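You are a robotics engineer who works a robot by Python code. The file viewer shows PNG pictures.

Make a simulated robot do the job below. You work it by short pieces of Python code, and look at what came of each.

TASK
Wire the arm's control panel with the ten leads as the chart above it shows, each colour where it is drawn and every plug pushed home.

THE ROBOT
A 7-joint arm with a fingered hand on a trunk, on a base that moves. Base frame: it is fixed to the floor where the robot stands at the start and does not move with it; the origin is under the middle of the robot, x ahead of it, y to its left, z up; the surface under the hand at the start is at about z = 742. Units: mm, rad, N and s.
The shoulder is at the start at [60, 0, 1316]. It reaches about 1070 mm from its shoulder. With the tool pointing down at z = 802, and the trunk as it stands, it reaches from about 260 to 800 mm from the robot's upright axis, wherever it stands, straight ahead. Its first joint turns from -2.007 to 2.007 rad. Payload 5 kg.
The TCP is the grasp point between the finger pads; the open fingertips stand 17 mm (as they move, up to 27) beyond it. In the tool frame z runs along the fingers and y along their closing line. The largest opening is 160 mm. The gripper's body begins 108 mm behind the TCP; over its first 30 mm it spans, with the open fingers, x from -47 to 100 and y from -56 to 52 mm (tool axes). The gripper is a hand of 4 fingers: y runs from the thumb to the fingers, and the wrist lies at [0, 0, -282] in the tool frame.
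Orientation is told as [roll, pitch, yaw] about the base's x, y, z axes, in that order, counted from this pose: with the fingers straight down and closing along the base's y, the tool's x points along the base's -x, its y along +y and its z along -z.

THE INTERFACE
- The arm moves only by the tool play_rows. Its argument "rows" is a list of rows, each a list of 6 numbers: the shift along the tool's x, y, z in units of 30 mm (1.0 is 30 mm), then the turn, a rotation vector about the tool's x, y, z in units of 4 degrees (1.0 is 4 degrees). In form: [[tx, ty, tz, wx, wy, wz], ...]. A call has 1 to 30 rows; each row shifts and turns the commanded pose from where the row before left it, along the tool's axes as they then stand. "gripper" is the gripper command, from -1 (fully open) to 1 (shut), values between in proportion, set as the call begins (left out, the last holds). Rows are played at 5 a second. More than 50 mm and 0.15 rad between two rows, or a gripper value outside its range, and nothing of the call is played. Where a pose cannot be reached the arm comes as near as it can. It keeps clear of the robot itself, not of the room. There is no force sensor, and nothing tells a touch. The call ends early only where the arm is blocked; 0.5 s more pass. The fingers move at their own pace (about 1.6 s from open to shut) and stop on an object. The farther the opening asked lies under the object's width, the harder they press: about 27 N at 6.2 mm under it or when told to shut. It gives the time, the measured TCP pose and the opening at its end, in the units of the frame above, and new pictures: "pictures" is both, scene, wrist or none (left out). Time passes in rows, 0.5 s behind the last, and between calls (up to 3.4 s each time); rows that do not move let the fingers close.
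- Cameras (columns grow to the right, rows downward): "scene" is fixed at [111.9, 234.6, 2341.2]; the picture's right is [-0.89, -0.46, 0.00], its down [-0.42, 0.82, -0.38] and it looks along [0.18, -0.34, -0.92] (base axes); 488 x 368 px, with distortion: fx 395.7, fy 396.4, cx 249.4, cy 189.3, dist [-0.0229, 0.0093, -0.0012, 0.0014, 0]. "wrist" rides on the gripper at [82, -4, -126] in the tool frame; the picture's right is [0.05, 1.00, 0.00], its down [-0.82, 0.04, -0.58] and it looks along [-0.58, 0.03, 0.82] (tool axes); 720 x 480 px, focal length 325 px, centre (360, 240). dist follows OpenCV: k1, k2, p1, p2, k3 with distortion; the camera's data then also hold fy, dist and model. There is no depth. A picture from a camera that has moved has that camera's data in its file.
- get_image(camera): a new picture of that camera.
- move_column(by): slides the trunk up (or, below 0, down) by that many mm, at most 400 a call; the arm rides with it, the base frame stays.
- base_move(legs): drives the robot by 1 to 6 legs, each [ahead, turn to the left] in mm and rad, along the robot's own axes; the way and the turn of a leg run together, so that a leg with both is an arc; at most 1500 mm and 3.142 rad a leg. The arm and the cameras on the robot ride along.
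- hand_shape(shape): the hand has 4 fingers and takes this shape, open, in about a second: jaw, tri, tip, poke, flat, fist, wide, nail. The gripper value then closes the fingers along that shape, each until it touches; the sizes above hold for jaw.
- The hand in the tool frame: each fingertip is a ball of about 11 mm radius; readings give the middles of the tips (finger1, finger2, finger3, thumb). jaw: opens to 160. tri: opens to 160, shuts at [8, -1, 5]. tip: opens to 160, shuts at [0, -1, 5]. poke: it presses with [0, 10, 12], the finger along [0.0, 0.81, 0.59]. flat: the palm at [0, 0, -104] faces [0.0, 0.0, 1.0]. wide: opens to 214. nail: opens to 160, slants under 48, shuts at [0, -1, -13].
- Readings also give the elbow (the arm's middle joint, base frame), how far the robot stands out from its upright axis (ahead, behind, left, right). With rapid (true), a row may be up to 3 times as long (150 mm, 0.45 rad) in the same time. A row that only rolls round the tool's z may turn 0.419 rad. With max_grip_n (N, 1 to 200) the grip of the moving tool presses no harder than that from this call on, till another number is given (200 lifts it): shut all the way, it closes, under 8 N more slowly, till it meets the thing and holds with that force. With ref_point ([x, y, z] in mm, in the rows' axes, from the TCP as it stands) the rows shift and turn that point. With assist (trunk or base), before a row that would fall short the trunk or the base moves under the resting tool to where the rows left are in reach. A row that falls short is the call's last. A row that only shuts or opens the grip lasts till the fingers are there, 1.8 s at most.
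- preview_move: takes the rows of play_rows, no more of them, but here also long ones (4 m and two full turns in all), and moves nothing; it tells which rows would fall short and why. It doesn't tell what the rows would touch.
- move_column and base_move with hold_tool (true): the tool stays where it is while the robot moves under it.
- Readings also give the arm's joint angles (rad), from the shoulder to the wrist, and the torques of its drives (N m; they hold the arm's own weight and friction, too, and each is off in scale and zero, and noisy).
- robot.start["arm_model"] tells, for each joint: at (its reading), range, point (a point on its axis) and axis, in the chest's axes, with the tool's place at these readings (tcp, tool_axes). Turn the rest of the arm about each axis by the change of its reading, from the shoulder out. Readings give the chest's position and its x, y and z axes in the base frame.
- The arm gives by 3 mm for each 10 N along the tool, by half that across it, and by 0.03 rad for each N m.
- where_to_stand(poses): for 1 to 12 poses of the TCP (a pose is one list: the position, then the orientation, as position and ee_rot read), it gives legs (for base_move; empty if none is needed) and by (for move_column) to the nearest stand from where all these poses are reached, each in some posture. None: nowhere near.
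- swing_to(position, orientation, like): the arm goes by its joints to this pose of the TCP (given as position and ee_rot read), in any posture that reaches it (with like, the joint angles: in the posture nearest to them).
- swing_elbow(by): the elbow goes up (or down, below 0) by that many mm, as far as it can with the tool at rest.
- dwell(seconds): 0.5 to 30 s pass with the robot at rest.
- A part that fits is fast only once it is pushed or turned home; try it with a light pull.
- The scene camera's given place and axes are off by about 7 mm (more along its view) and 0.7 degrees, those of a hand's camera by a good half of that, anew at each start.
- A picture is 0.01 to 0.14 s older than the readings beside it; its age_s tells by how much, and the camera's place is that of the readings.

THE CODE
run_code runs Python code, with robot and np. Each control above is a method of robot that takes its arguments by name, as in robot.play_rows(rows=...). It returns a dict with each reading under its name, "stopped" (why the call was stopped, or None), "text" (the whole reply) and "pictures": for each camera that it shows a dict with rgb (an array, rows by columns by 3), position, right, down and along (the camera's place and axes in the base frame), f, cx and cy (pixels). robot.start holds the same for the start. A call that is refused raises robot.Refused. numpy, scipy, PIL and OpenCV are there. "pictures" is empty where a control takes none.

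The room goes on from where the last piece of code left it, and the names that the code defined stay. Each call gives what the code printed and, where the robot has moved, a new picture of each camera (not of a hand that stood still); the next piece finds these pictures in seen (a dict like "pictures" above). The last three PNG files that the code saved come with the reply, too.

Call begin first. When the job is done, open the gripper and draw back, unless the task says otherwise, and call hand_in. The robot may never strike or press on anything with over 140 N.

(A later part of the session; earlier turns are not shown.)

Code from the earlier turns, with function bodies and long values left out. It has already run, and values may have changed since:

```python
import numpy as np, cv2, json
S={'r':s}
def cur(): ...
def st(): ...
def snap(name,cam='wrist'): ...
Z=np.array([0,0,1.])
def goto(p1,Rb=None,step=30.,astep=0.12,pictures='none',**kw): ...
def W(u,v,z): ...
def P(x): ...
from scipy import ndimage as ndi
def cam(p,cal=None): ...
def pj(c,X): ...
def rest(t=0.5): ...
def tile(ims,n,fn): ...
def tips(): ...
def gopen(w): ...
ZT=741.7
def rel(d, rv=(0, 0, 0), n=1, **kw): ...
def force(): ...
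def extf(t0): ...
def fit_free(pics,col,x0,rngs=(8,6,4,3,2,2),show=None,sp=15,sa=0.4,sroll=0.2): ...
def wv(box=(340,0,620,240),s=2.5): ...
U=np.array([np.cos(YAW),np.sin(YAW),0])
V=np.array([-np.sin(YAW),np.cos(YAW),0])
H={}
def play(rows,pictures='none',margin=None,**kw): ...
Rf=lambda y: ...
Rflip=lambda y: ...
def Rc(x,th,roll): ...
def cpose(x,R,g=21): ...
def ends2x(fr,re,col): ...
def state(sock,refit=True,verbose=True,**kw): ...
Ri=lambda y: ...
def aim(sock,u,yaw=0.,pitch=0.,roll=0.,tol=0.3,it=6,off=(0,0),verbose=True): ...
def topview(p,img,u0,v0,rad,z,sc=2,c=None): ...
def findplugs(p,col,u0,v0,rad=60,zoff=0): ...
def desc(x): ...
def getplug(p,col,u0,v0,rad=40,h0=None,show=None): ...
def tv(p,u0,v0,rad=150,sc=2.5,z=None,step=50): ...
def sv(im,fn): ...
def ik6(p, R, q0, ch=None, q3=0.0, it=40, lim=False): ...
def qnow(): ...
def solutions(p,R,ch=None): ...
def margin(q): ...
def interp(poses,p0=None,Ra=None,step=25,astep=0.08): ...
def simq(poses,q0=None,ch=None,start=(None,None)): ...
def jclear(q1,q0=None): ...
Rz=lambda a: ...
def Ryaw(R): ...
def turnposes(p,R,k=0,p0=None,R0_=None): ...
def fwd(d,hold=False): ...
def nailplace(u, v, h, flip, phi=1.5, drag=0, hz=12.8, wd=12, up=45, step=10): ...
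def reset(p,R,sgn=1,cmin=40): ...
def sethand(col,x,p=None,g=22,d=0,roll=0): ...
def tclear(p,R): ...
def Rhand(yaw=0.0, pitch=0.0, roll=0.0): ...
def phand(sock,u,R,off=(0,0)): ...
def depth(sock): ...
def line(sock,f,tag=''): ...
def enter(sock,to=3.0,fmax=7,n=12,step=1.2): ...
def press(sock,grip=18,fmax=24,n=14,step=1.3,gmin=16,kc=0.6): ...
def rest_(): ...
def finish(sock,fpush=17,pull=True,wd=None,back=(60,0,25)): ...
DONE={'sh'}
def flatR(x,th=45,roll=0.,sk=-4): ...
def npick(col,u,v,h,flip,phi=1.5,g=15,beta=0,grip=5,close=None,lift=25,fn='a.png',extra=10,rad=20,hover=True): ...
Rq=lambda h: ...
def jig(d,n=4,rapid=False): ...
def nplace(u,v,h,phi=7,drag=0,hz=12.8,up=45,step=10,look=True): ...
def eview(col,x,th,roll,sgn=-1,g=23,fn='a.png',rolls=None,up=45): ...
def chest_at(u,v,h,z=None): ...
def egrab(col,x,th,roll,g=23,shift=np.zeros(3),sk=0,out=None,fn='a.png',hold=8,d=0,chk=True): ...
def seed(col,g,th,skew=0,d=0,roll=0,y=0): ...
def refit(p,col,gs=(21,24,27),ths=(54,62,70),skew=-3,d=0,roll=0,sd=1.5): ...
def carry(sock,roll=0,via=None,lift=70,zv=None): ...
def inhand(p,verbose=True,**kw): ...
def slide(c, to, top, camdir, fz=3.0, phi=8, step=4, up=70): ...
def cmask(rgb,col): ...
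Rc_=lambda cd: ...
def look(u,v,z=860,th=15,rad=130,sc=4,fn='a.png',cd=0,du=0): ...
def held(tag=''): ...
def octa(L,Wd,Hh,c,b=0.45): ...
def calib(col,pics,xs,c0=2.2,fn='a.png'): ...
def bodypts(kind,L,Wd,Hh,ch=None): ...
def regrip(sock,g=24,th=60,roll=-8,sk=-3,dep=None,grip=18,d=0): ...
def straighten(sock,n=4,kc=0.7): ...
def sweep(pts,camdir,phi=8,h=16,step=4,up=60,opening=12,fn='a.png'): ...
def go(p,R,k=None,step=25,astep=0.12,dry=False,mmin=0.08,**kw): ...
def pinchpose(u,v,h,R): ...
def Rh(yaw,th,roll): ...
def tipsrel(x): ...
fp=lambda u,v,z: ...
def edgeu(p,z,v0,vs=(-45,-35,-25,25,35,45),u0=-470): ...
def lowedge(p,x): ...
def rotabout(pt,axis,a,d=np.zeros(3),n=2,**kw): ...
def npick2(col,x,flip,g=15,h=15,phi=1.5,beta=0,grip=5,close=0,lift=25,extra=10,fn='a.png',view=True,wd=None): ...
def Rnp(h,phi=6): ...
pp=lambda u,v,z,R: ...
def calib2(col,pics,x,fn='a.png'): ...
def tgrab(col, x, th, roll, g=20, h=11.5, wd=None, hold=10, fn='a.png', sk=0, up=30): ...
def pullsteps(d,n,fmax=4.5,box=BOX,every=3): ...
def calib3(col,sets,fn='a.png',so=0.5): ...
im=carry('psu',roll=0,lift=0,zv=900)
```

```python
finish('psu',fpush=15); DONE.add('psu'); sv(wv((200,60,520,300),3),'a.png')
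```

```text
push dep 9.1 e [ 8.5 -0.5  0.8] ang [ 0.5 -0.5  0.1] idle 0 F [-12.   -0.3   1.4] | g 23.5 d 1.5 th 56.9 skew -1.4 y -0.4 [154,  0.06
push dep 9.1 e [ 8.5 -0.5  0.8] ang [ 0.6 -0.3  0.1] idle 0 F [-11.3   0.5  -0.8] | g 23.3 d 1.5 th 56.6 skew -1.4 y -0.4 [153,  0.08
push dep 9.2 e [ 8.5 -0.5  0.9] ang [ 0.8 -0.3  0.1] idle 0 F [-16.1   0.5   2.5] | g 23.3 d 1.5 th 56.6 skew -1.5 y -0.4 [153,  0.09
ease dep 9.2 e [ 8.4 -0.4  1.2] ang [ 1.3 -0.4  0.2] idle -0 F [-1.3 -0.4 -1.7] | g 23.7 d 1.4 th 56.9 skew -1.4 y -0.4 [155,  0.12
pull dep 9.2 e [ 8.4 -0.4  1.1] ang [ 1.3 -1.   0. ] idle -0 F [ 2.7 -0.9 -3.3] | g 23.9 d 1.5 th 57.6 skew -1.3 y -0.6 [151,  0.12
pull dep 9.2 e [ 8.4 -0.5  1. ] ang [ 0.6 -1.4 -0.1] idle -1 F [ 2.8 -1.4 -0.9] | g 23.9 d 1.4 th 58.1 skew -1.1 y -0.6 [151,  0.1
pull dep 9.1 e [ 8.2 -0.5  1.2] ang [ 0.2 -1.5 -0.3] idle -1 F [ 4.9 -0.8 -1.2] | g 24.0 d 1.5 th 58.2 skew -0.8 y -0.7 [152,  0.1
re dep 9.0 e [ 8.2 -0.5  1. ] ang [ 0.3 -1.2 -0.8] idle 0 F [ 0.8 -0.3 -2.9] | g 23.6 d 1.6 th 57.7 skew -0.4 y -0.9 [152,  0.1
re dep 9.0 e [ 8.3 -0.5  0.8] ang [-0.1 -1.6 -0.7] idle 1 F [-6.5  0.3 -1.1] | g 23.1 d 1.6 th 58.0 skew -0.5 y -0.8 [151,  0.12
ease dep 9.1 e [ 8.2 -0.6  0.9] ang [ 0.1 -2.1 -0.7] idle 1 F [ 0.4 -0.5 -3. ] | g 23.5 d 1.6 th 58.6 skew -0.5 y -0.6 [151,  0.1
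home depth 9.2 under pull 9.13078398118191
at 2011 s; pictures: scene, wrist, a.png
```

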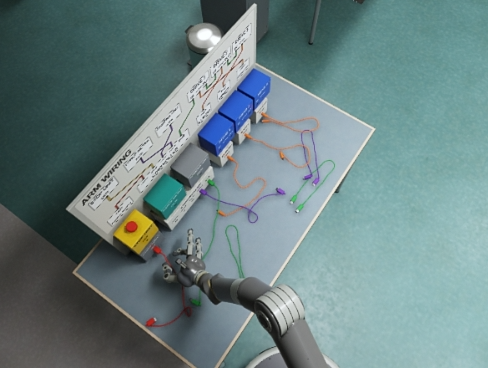

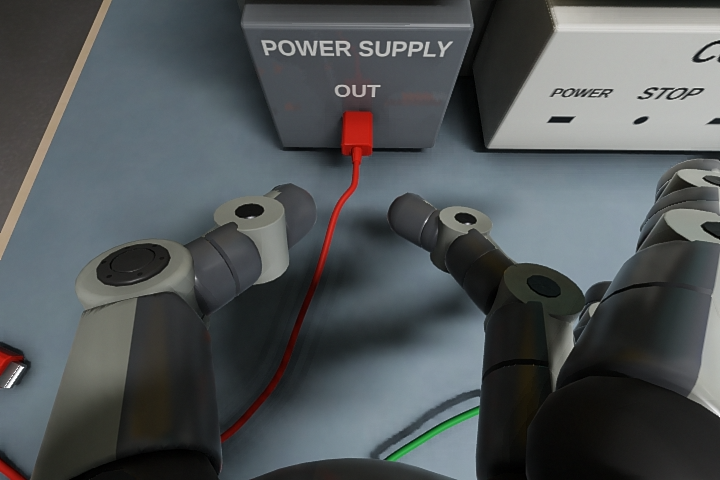

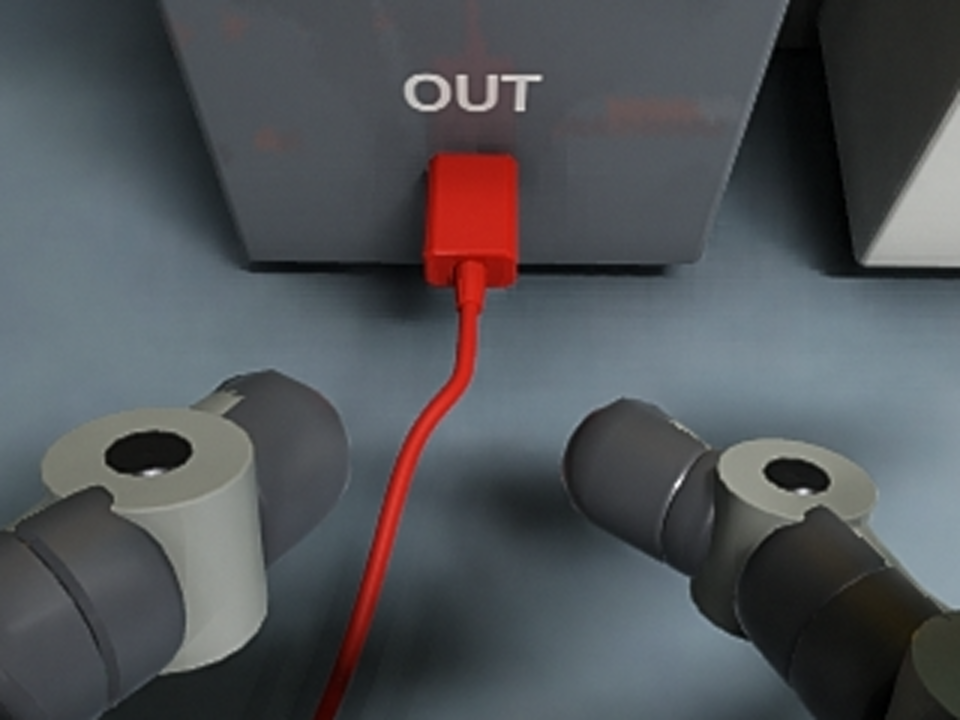

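```python
goto(W(-160,400,880),cur()[1]); go(W(-190,560,ZT+110),Rh(0,42,0),gripper=-1); rest(); p=snap('o'); sv(tv(p,-230,540,130,4,step=20),'a.png'); st()
```

```text
pos [472.8, 301.8, 850.8] rot [0.057, 0.731, 3.015] open 158.6 q [-1.67, 0.777, 0.072, 1.988, 0.644, -0.459, 1.272] t 2014.1
at 2014 s; pictures: scene, wrist, a.png
```

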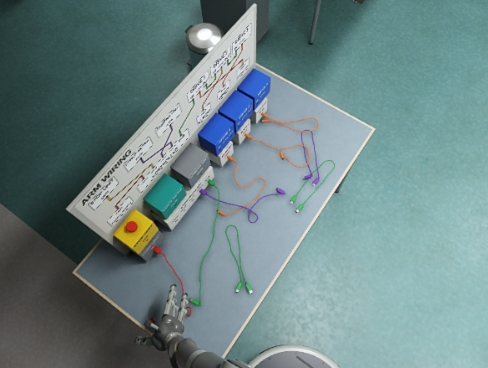

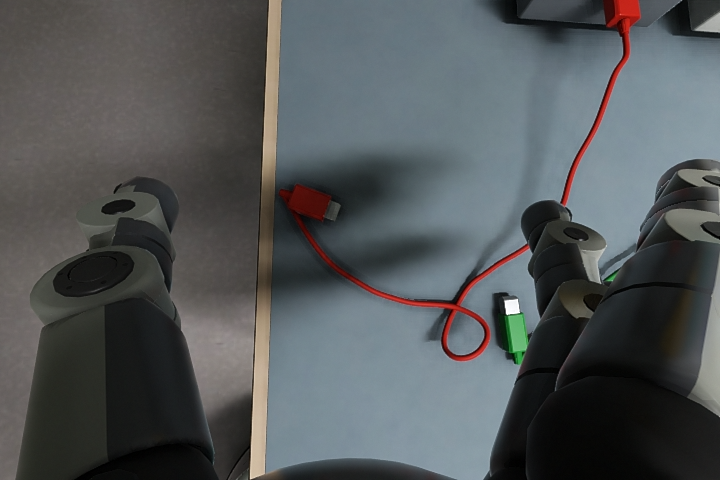

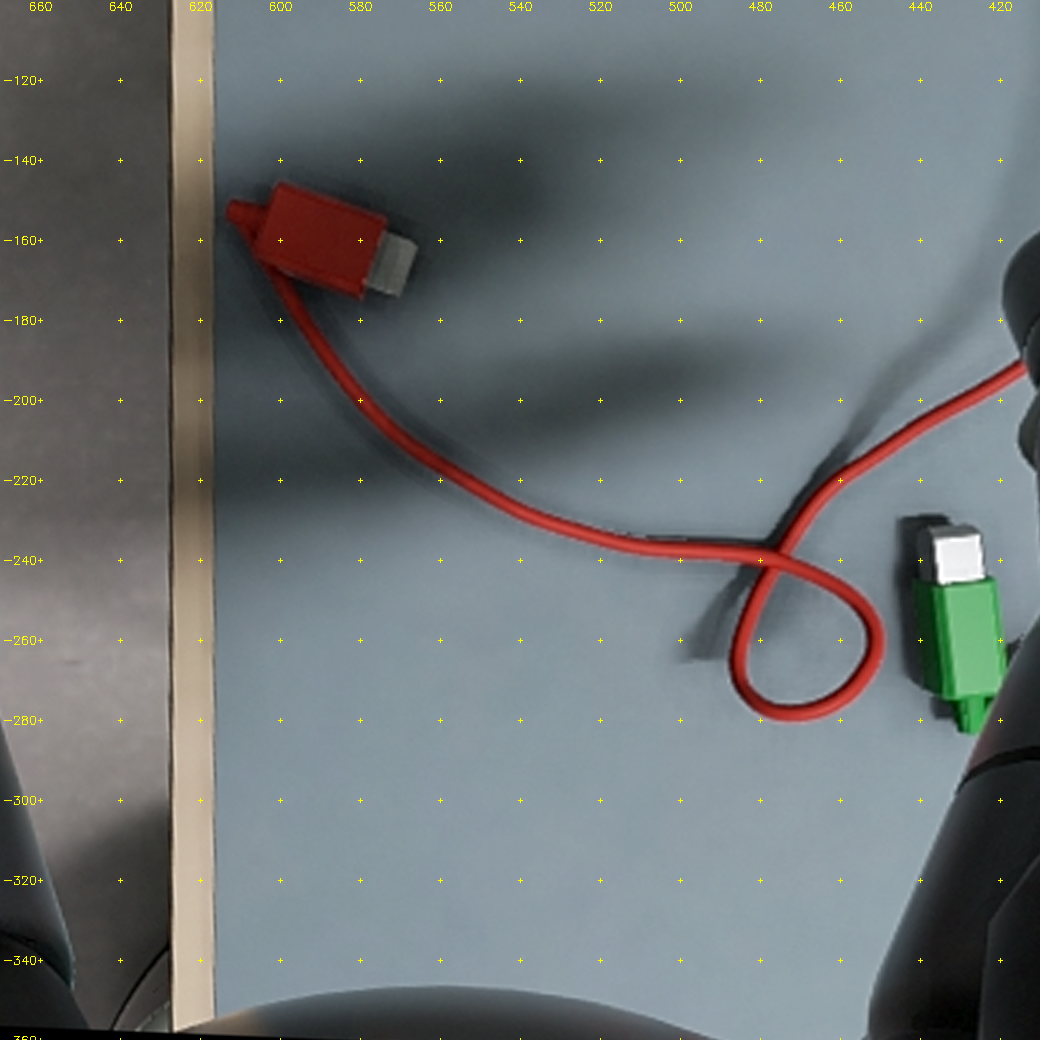

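```python
def fpush(pts,R,h=13.5,opening=60,step=3,up=35,k=1,fn='a.png',box=(200,100,520,320)):
    play([[0]*6]*2,gripper=gopen(opening),max_grip_n=3); play([[0]*6]*2)
    ft=np.array(S['r']['fingertips'][k]); pp=lambda q,dz:W(q[0],q[1],ZT+h+dz)-R@ft
    print('clear',tclear(pp(pts[0],0),R)[[2,6,7,8,10,12,14,15,16,17]])
    go(pp(pts[0],45),R); goto(pp(pts[0],14),R,12); rest(); t0=force()[1]; goto(pp(pts[0],4),R,3); f=extf(t0)
    if f[2]<3: goto(pp(pts[0],0),R,2)
    if extf(t0)[2]>3: rel(Z*2)
    print((tips()[:,2]-ZT).round(1),extf(t0).round(1)); ims=[wv(box,1.5)]; z=cur()[0][2]
    for b in pts[1:]:
        q=pp(b,0); q[2]=z; goto(q,R,step); ims.append(wv(box,1.5))
    print(extf(t0).round(1))
    if up: rel(Z*up,n=4)
    tile(ims,min(3,len(ims)),fn)
x=getplug(p,'red',-164,577,30)
fpush([(-189,576),(-174,573),(-157,569),(-140,574),(-130,584)],Rh(0,58,-9),opening=70)
rest(); p=snap('o'); sv(tv(p,-150,600,70,5,step=20),'b.png')
```

```text
plug red P [-165.12  576.85  747.7 ] yaw -108.8 pitch,roll [-0.01 -0.  ] bias -0.66 n 61 med 0.12
clear [ 34.  68.  19.  55.   3. -11.  13.  55.  29.  25.]
[(-1, {'q': array([-1.9 ,  1.05,  0.04,  1.94,  0.88, -1.08,  1.51]), 'margin': np.float64(0.06), 'q6min': np.float64(0.59), 'err': np.float64(0.0)})]
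preview: every row is in reach | fingertips at the last pose, as now bent (base frame): [[460.0, 245.0, 853.0], [476.0, 315.0, 802.0], [428.0, 241.0, 803.0], [491.0, 405.0, 785.0]]
[65.4 13.6 14.6 -2.4] [-1.6  0.5  1.7]
[-0.7  0.5 -2. ]
at 2030 s; pictures: scene, wrist, a.png, b.png
```

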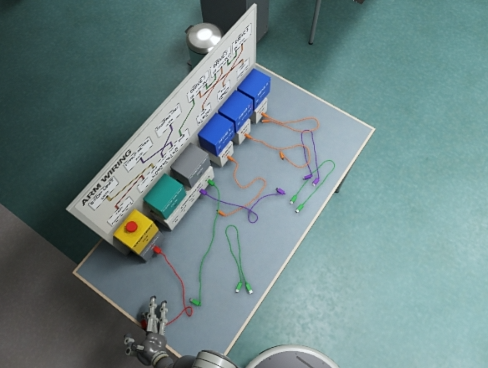

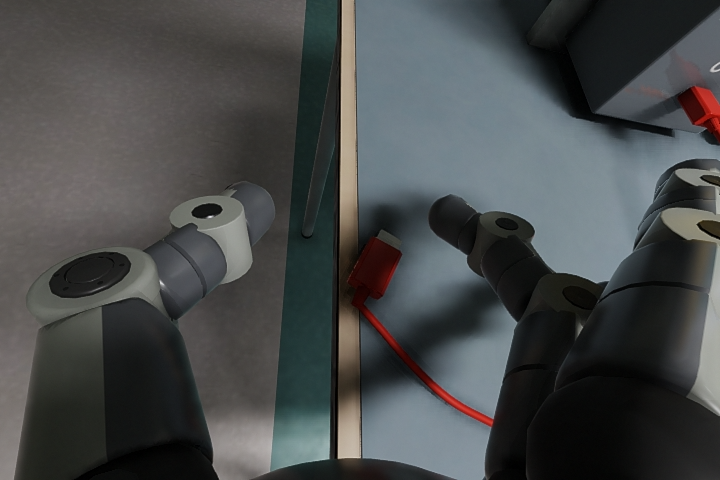

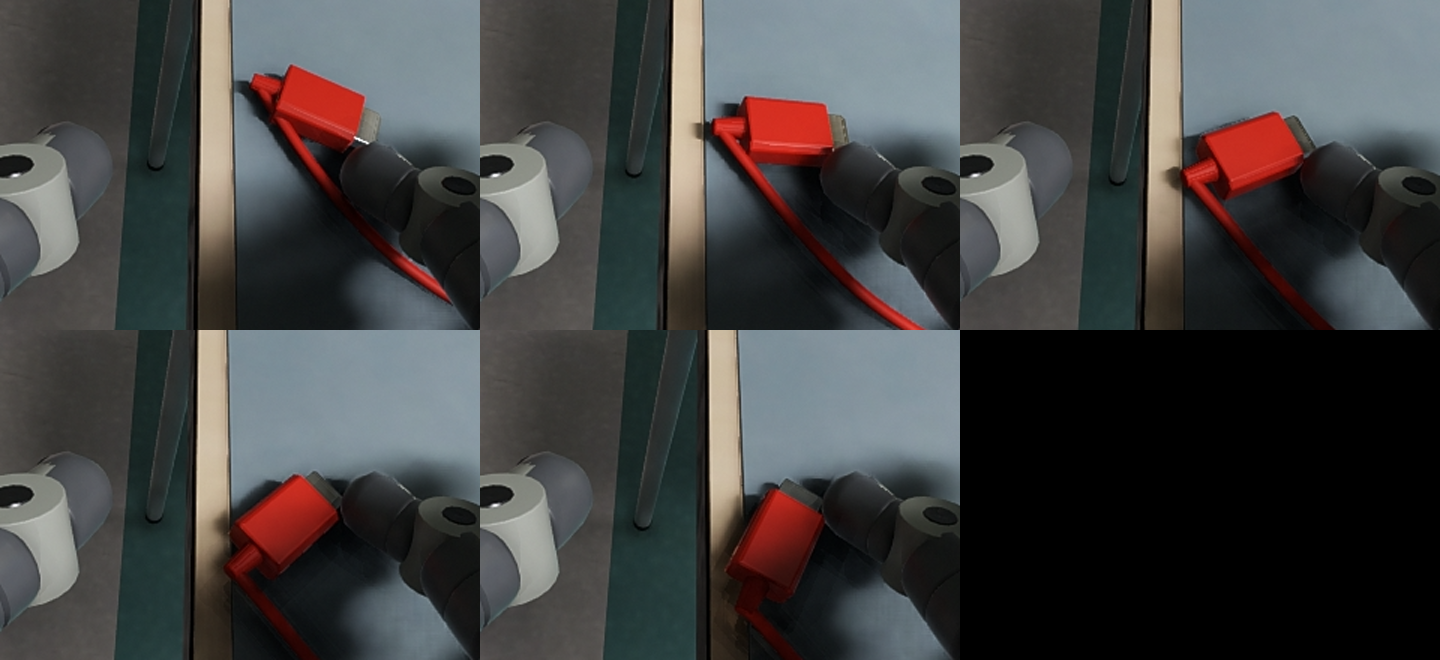

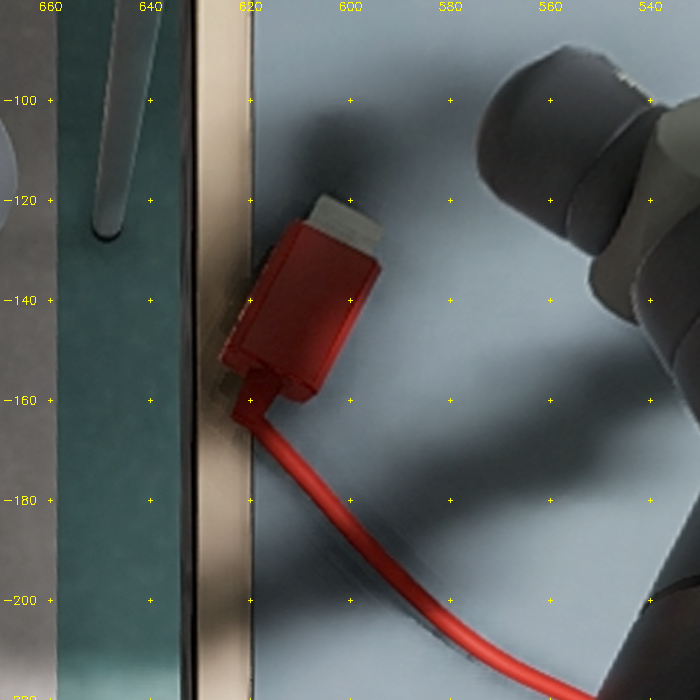

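```python
def edgev(p,z,u0,v0=628,sgn=1,us=(-45,-35,25,35,45)):
    c=cam(p); g=p['rgb'].astype(np.float32); g=g[...,0]*1.5-g[...,2]*0.5; out=[]
    vv=np.arange(v0-9,v0+9,.1)
    for du in us:
        xy=pj(c,np.array([W(u0+du,v,z) for v in vv])).astype(np.float32); pr=cv2.remap(g,xy[None,:,0],xy[None,:,1],cv2.INTER_CUBIC)[0]
        d=-sgn*ndi.gaussian_filter1d(pr,4,order=1); out.append(vv[d.argmax()])
    return np.round(out,1)
x=getplug(p,'red',-132,602,30); ev=edgev(p,ZT,-140); print(ev); ve=np.median(ev)
fpush([(-137,580),(-131,590),(-129,ve-31)],Rh(0,58,-9),opening=60)
rest(); p=snap('o'); x=getplug(p,'red',-128,615,30,show='b.png'); print(edgev(p,ZT,-140))
```

```text
plug red P [-131.68  604.89  747.7 ] yaw -27.3 pitch,roll [-0.03  0.11] bias -0.25 n 103 med 0.14
[629.9 629.9 629.9 629.9 630. ]
clear [ 34.  68.  20.  54.   2. -11.  13.  53.  27.  26.]
[66.  13.3 13.2 -1.5] [-2.8  0.2  2.4]
[ 0.8 -0.7 -1.1]
plug red P [-132.43  617.29  747.7 ] yaw -14.0 pitch,roll [ 0.02 -0.09] bias -0.78 n 98 med 0.19
[630.2 630.2 630.2 630.2 630.3]
at 2040 s; pictures: scene, wrist, a.png, b.png
```

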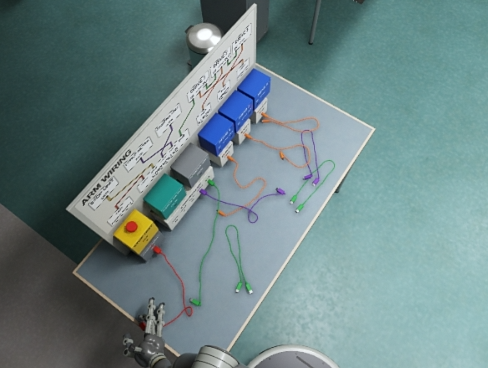

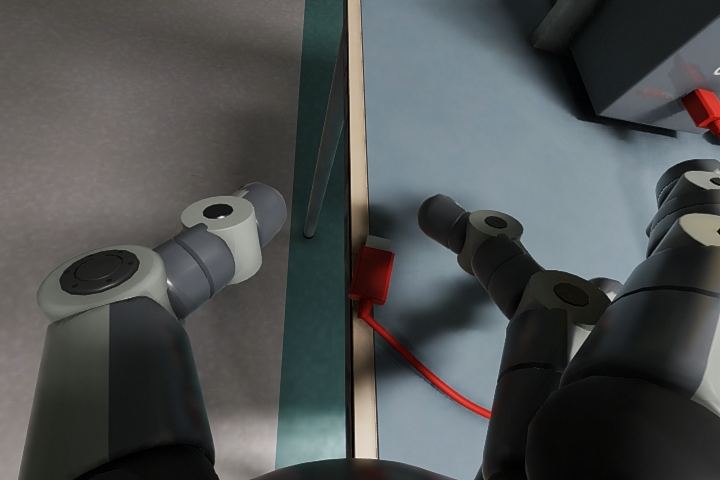

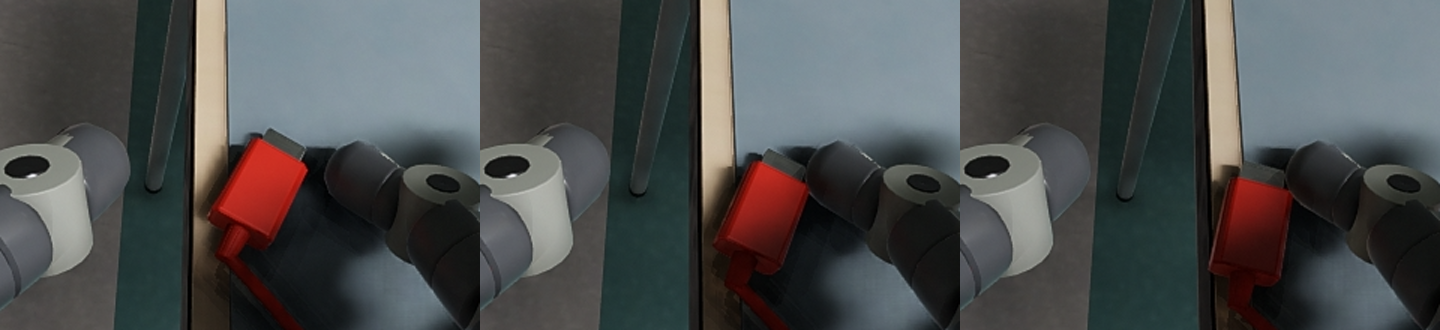

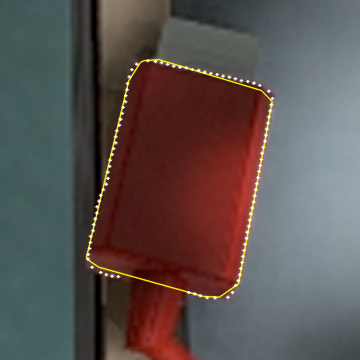

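```python
fwd(-170,hold=True); xr,pics=eview('red',x,58,-9,rolls=(-32,-9)); st()
```

```text
base [-857.59  725.67] -90.0 None []
plug red P [-132.83  616.05  746.93] yaw -15.6 pitch,roll [ -0.42 -19.24] n 168 med 0.4 sd [0.12 0.25 0.36] [0.61 1.17 1.06]
pos [516.6, 363.4, 797.9] rot [0.358, 0.991, 3.011] open 33.6 q [-1.504, 1.079, 0.209, 1.862, 0.911, -1.105, 1.325] t 2050.8
at 2051 s; pictures: scene, wrist, a.png
```

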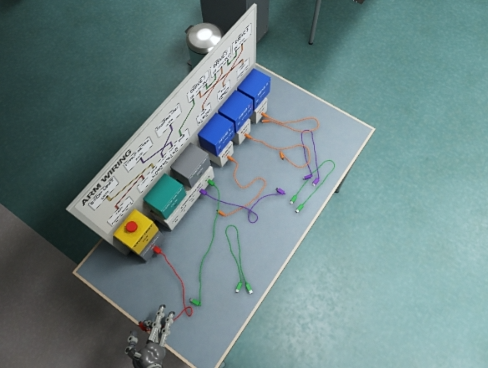

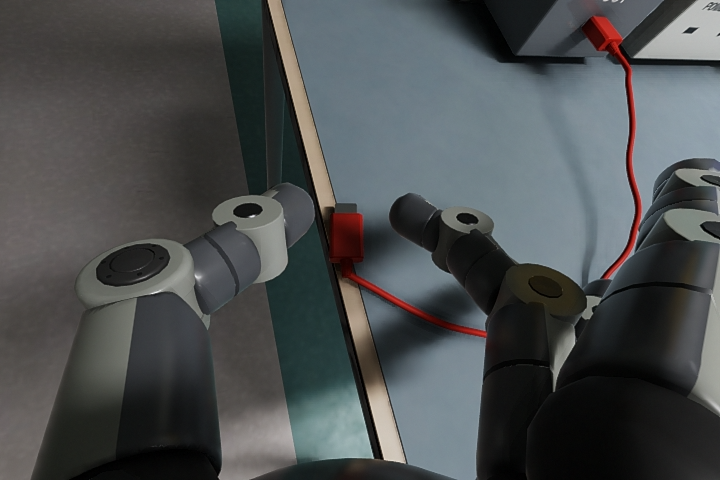

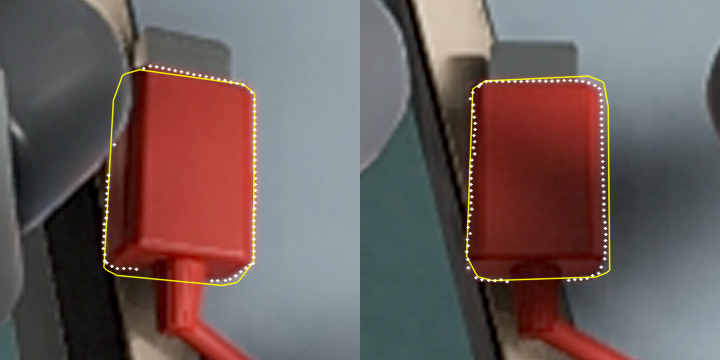

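```python
x0=xr.copy(); x0[4:]=0
xr=fit_free(pics,'red',x0,rngs=(4,3,2,2),sroll=0.005,sa=0.05,show='b.png'); xr[4:]=0; print(P(xr[:3])); xr[2]=max(xr[2],ZT+5.5)
egrab('red',xr,58,-9,g=23,shift=Z*2.5,sk=-3,out=V); print(np.degrees(np.arcsin((cur()[1]@H['hR'])[2,1])))
```

```text
plug red P [-132.83  616.08  746.96] yaw -15.5 pitch,roll [ -0.31 -19.23] n 168 med 0.39 sd [0.12 0.23 0.34] [0.55 1.06 1.06]
[-132.83  616.08  746.96]
table clearance [ 52.  70.  23.  79.   4. -10.  14.  66.  35.  27.]
tips [66.1 11.6 14.8  2.2] [ 0.8 -0.4 -1. ]
14.8 [[30.0, 114.2, -6.5], [0.1, 20.6, 6.9], [-30.4, 116.9, -7.8], [0.0, -18.7, 3.9]] [-0.5 -0.9  3.3]
14.9 [[30.1, 112.0, -4.3], [0.4, 20.4, 6.2], [-30.7, 110.8, -4.0], [0.7, -19.3, 4.2]]
   in hand: g 23.7 d 2.9 th 56.0 skew -6.8 y -0.7 [157, 89, -0.49, 0.2]
-6.0916439927084856
at 2062 s; pictures: scene, wrist, b.png, a.png
```

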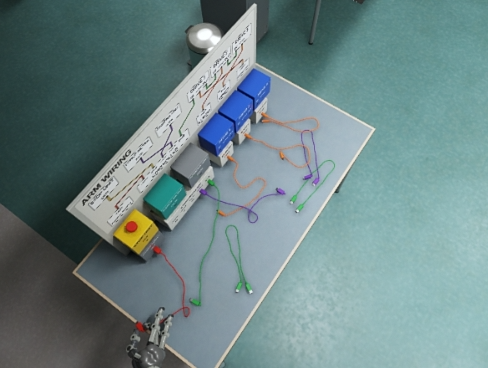

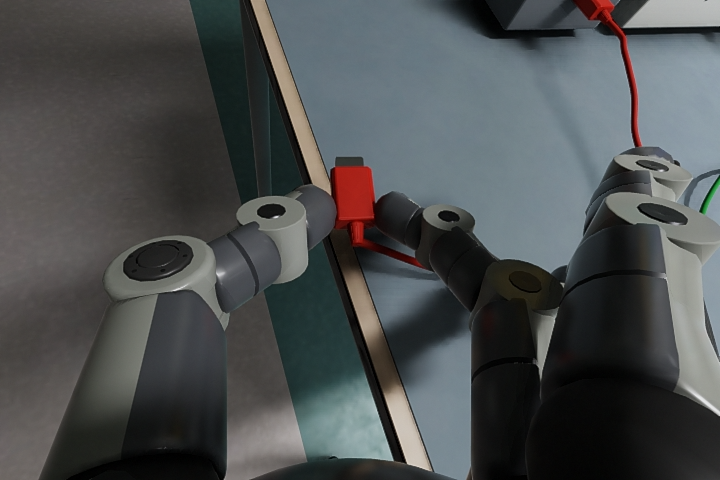

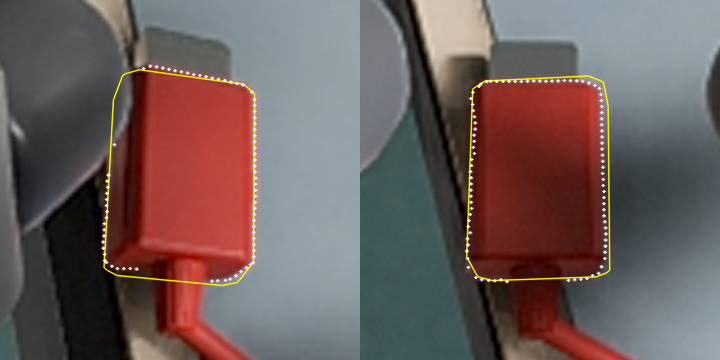

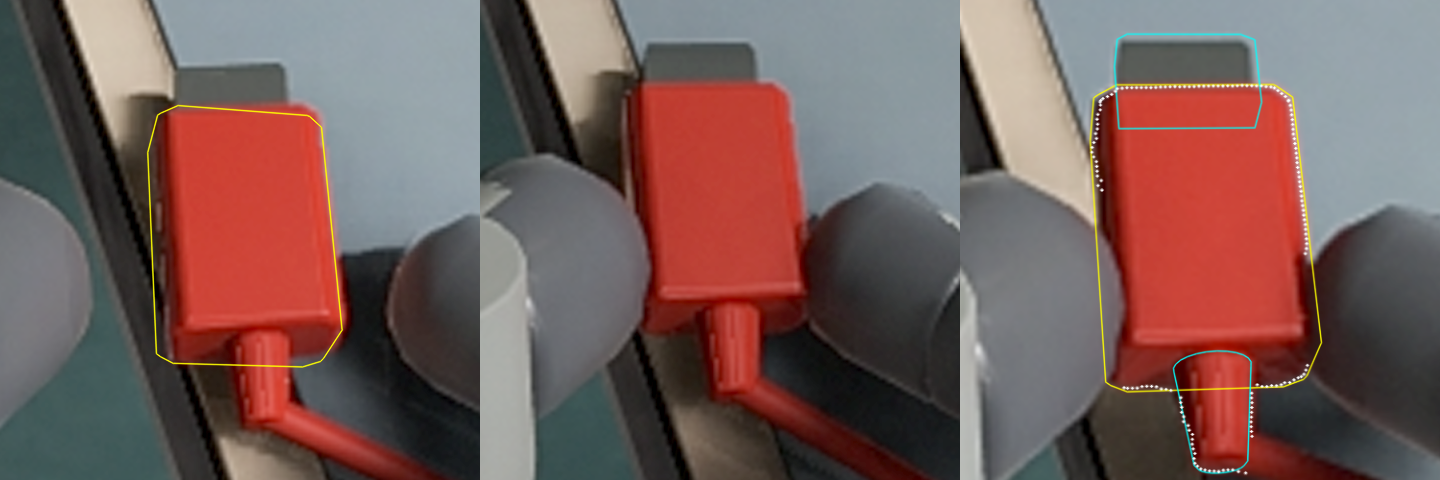

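```python
rel(Z*100,n=5); go(W(-200,500,ZT+230),Rhand(yaw=-5),step=15,astep=0.08); fwd(280,hold=True); go(W(-200,330,ZT+200),Rhand(),step=15,astep=0.08); rest(); p=snap('h1')
sv(refit(p,'red',gs=(22,24),ths=(54,60),skew=-5,d=3,roll=5),'a.png'); print(np.degrees(np.arcsin(H['hR'][1,2])))
```

```text
base [-856.47  442.28] -90.0 None []
[(0.14, np.float64(24.0)), (0.14, np.float64(24.1)), (0.14, np.float64(24.1)), (0.15, np.float64(24.0))]
   in hand: g 24.2 d 4.3 th 55.2 skew -5.8 y -0.6 [160, 88, -0.43, 0.14]
2.5090561159015623
at 2075 s; pictures: scene, wrist, a.png
```

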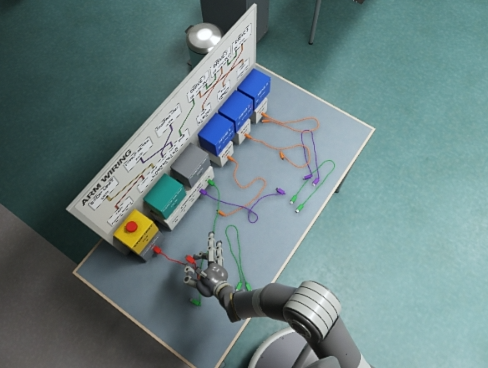

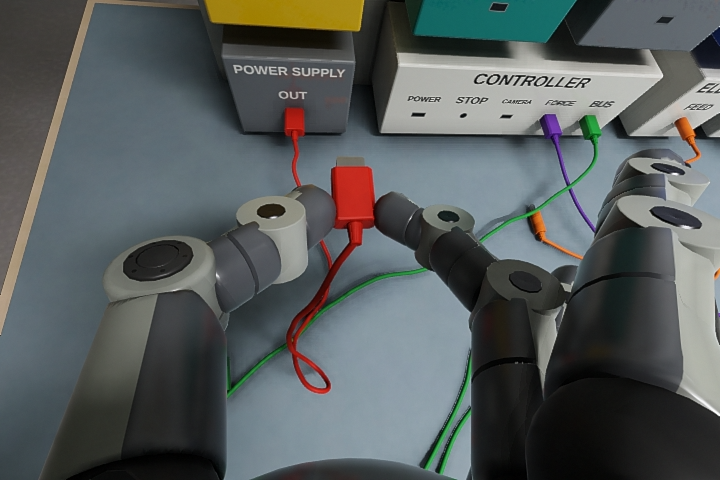

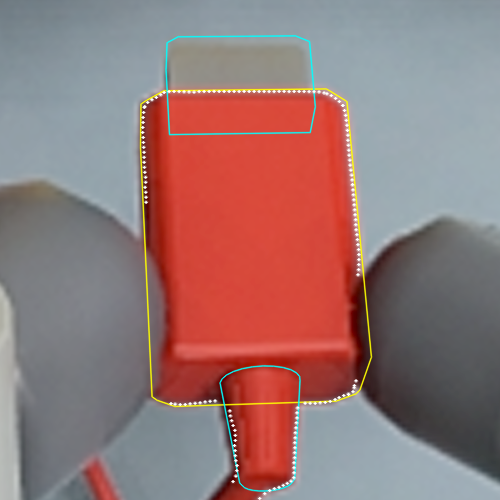

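```python
im=carry('pw',roll=0,lift=0,zv=880); sv(im,'b.png'); enter('pw')
```

```text
in hand: g 24.0 d 4.1 th 55.2 skew -5.9 y -0.6 [158, 89, -0.37, 0.17]
pos [558.2, -53.9, 795.5] rot [0.077, 0.967, 2.969] open 15.2 q [-1.131, 1.175, 0.278, 1.527, 0.115, -0.567, 1.367] t 2083.5
tip [-22.05  -0.12   0.23] roll,up,left [-0.1  0.9 -0. ] idle -48.5 k 40 | g 23.9 d 4.0 th 54.5 skew -5.8 y -0.7 [157, 89, -0.3, 0.18]
tip [-5.59  0.52 -0.1 ] roll,up,left [ 0.3  0.6 -0. ] idle -31.9 k 40 | g 23.9 d 4.0 th 54.7 skew -5.8 y -0.6 [157, 89, -0.3, 0.18]
tip [-5.21  0.6  -0.39] roll,up,left [ 0.2  0.9 -0. ] idle -31.6 k 40 | g 23.9 d 4.0 th 54.5 skew -5.8 y -0.6 [157, 89, -0.3, 0.17]
tip [-4.83  0.27 -0.04] roll,up,left [ 0.2  0.3 -0.1] idle -31.3 k 40 | g 23.9 d 3.9 th 55.1 skew -5.8 y -0.6 [157, 89, -0.3, 0.19]
 dep -2.3 e [-2.5 -0.7  0.4] ang [-0.   0.7 -0.1] idle -29 F [ 1.9 -0.4 -1.4] | g 23.9 d 4.0 th 54.7 skew -5.8 y -0.6 [157,  0.2
 dep -2.2 e [-2.1 -0.4 -0. ] ang [ 0.1  0.4 -0.1] idle -29 F [-0.1  0.1 -0.1] | g 23.9 d 3.8 th 54.9 skew -5.7 y -0.6 [157,  0.21
 dep -1.2 e [-1.   0.1 -0.3] ang [-0.2  0.5 -0.1] idle -27 F [ 0.3  0.  -0.7] | g 23.9 d 3.9 th 54.9 skew -5.7 y -0.7 [158,  0.21
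 dep 0.5 e [ 0.3 -0.9  0.4] ang [-0.4  0.5 -0.3] idle -26 F [ 0.   0.1 -0.6] | g 23.8 d 3.8 th 54.8 skew -5.5 y 0.3 [150, 9 0.21
 dep 0.6 e [ 0.4 -1.4  0.6] ang [-0.8  0.5  0.6] idle -25 F [ 1.2  0.3 -2.1] | g 23.3 d 4.0 th 54.7 skew -6.5 y 0.9 [149, 9 0.25
 dep 1.8 e [ 1.5 -0.7  0.6] ang [-0.9 -0.4  2.2] idle -24 F [-0.7  1.1 -0.6] | g 23.7 d 4.1 th 55.6 skew -8.1 y 0.9 [145, 8 0.28
 dep 2.1 e [ 2.  -0.5  0.1] ang [-1.4 -0.6  2.6] idle -22 F [-2.   0.5 -1.1] | g 22.6 d 4.3 th 55.8 skew -8.5 y 1.0 [144, 8 0.24
 dep 2.2 e [ 2.2 -0.5 -0.1] ang [-1.5 -0.9  2.4] idle -17 F [ 1.1  0.6 -2.7] | g 22.2 d 4.2 th 56.1 skew -8.3 y 1.2 [141, 8 0.23
 dep 2.3 e [ 2.4 -0.4 -0.2] ang [-1.3 -1.4  2.4] idle -15 F [-3.3  0.6 -1.4] | g 22.1 d 4.2 th 56.6 skew -8.3 y 1.2 [140, 8 0.23
 dep 2.7 e [ 2.7 -0.4 -0.2] ang [-1.6 -1.3  2.1] idle -15 F [-5.1  1.2 -0.7] | g 21.8 d 4.3 th 56.4 skew -8.0 y 1.3 [142, 8 0.23
 dep 3.4 e [ 3.5 -0.3 -0.3] ang [-1.7 -1.   2.6] idle -14 F [-4.6  0.5 -1.5] | g 21.8 d 4.3 th 56.2 skew -8.5 y 1.2 [142, 8 0.24
at 2092 s; pictures: scene, wrist, b.png, a.png
```

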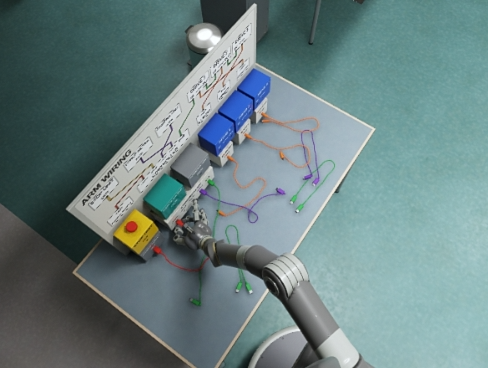

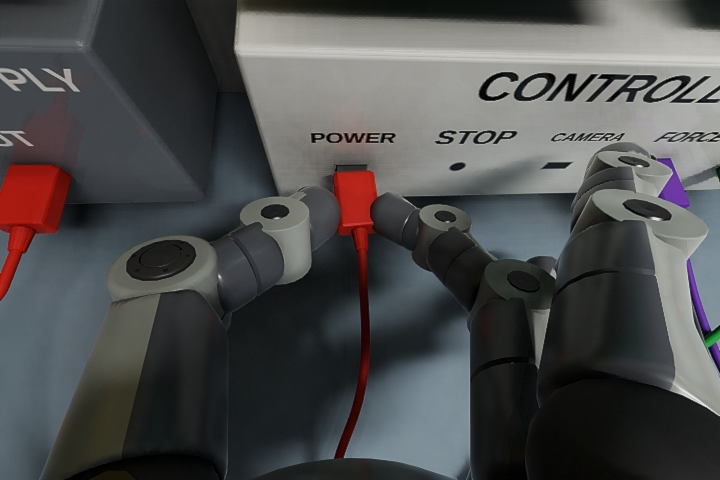

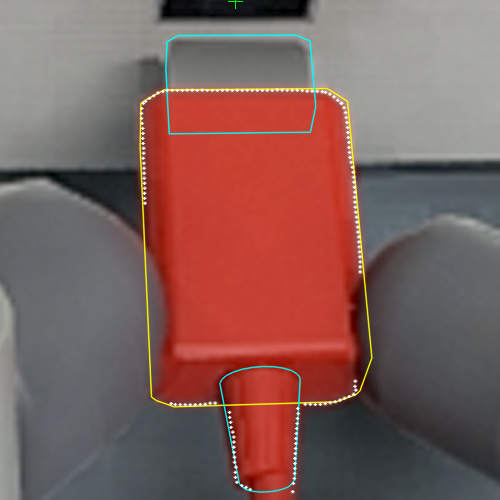

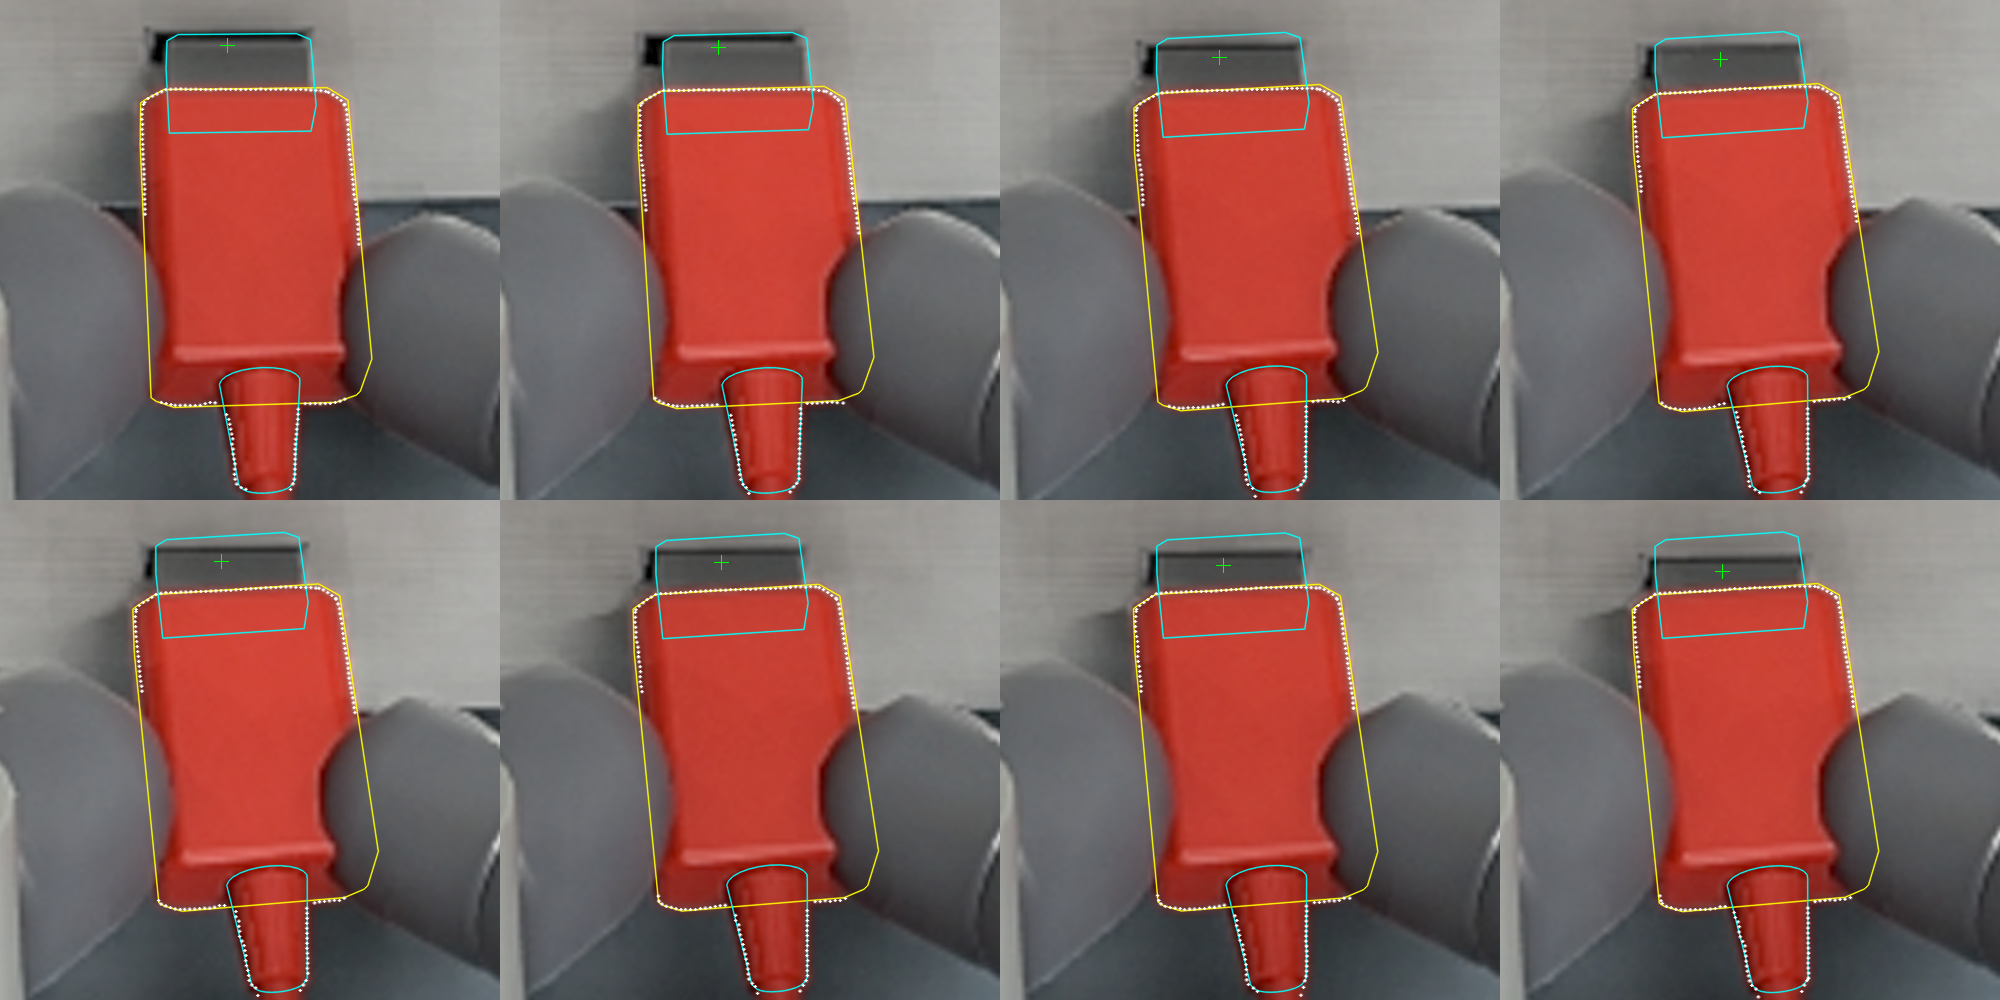

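```python
print(S['r']['opening'],S['r']['fingertips']); straighten('pw'); press('pw',grip=13,gmin=17); print(S['r']['opening'],S['r']['fingertips'])
```

```text
14.5 [[29.6, 106.5, 0.5], [0.0, 16.6, 6.6], [-30.4, 100.2, 3.1], [0.4, -18.5, 2.7]]
str dep 3.7 e [ 3.7 -0.3 -0.1] ang [-1.7 -1.5  2.1] idle -14 F [-4.4  0.1 -0.6] | g 21.8 d 4.4 th 56.7 skew -8.0 y 1.3 [141, 8 0.26
str dep 3.7 e [ 3.7 -0.3 -0.3] ang [-1.6 -1.8  1.9] idle -14 F [-5.7  0.4 -0. ] | g 21.9 d 4.3 th 57.0 skew -7.9 y 1.3 [140, 8 0.24
str dep 3.8 e [ 4.  -0.3 -0.2] ang [-1.8  0.5 -0.3] idle -13 F [-6.  -0.1  0.8] | g 21.6 d 4.1 th 54.8 skew -5.6 y 1.5 [144, 8 0.19
grip dep 3.7 e [ 4.  -0.3 -0.4] ang [-1.8  0.5  0.3] idle -13 F [-6.2 -0.1  0.4] | g 21.5 d 3.9 th 54.8 skew -6.2 y 1.7 [136, 7 0.22
 dep 4.0 e [ 4.3 -0.3 -0.5] ang [-1.8  0.1  0.5] idle -13 F [-4.6 -0.7 -1.8] | g 21.3 d 4.0 th 55.1 skew -6.4 y 1.8 [136, 7 0.19
 dep 4.1 e [ 4.5 -0.3 -0.7] ang [-1.6 -0.   0.6] idle -12 F [-5.9 -0.4 -1.2] | g 21.3 d 4.0 th 55.2 skew -6.5 y 1.8 [136, 7 0.21
 dep 4.2 e [ 4.6 -0.3 -0.5] ang [-1.9  0.6  0.5] idle -12 F [-7.7 -0.6 -1.1] | g 21.2 d 4.0 th 54.6 skew -6.4 y 1.8 [137, 7 0.18
 dep 6.3 e [ 6.7 -0.4 -0.6] ang [-2.4  0.4  0.5] idle -10 F [-7.2 -0.2  0.2] | g 21.2 d 4.0 th 54.8 skew -6.4 y 1.8 [136, 7 0.17
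 dep 8.1 e [ 8.6 -0.3 -0.7] ang [-1.6  0.6  0.2] idle -8 F [-6.  -0.4 -1.2] | g 21.3 d 4.0 th 54.7 skew -6.1 y 1.9 [137, 7 0.18
14.4 [[29.6, 106.5, 0.5], [0.0, 16.6, 6.6], [-30.2, 95.5, 5.1], [0.9, -17.0, 3.0]]
at 2097 s; pictures: scene, wrist, b.png
```

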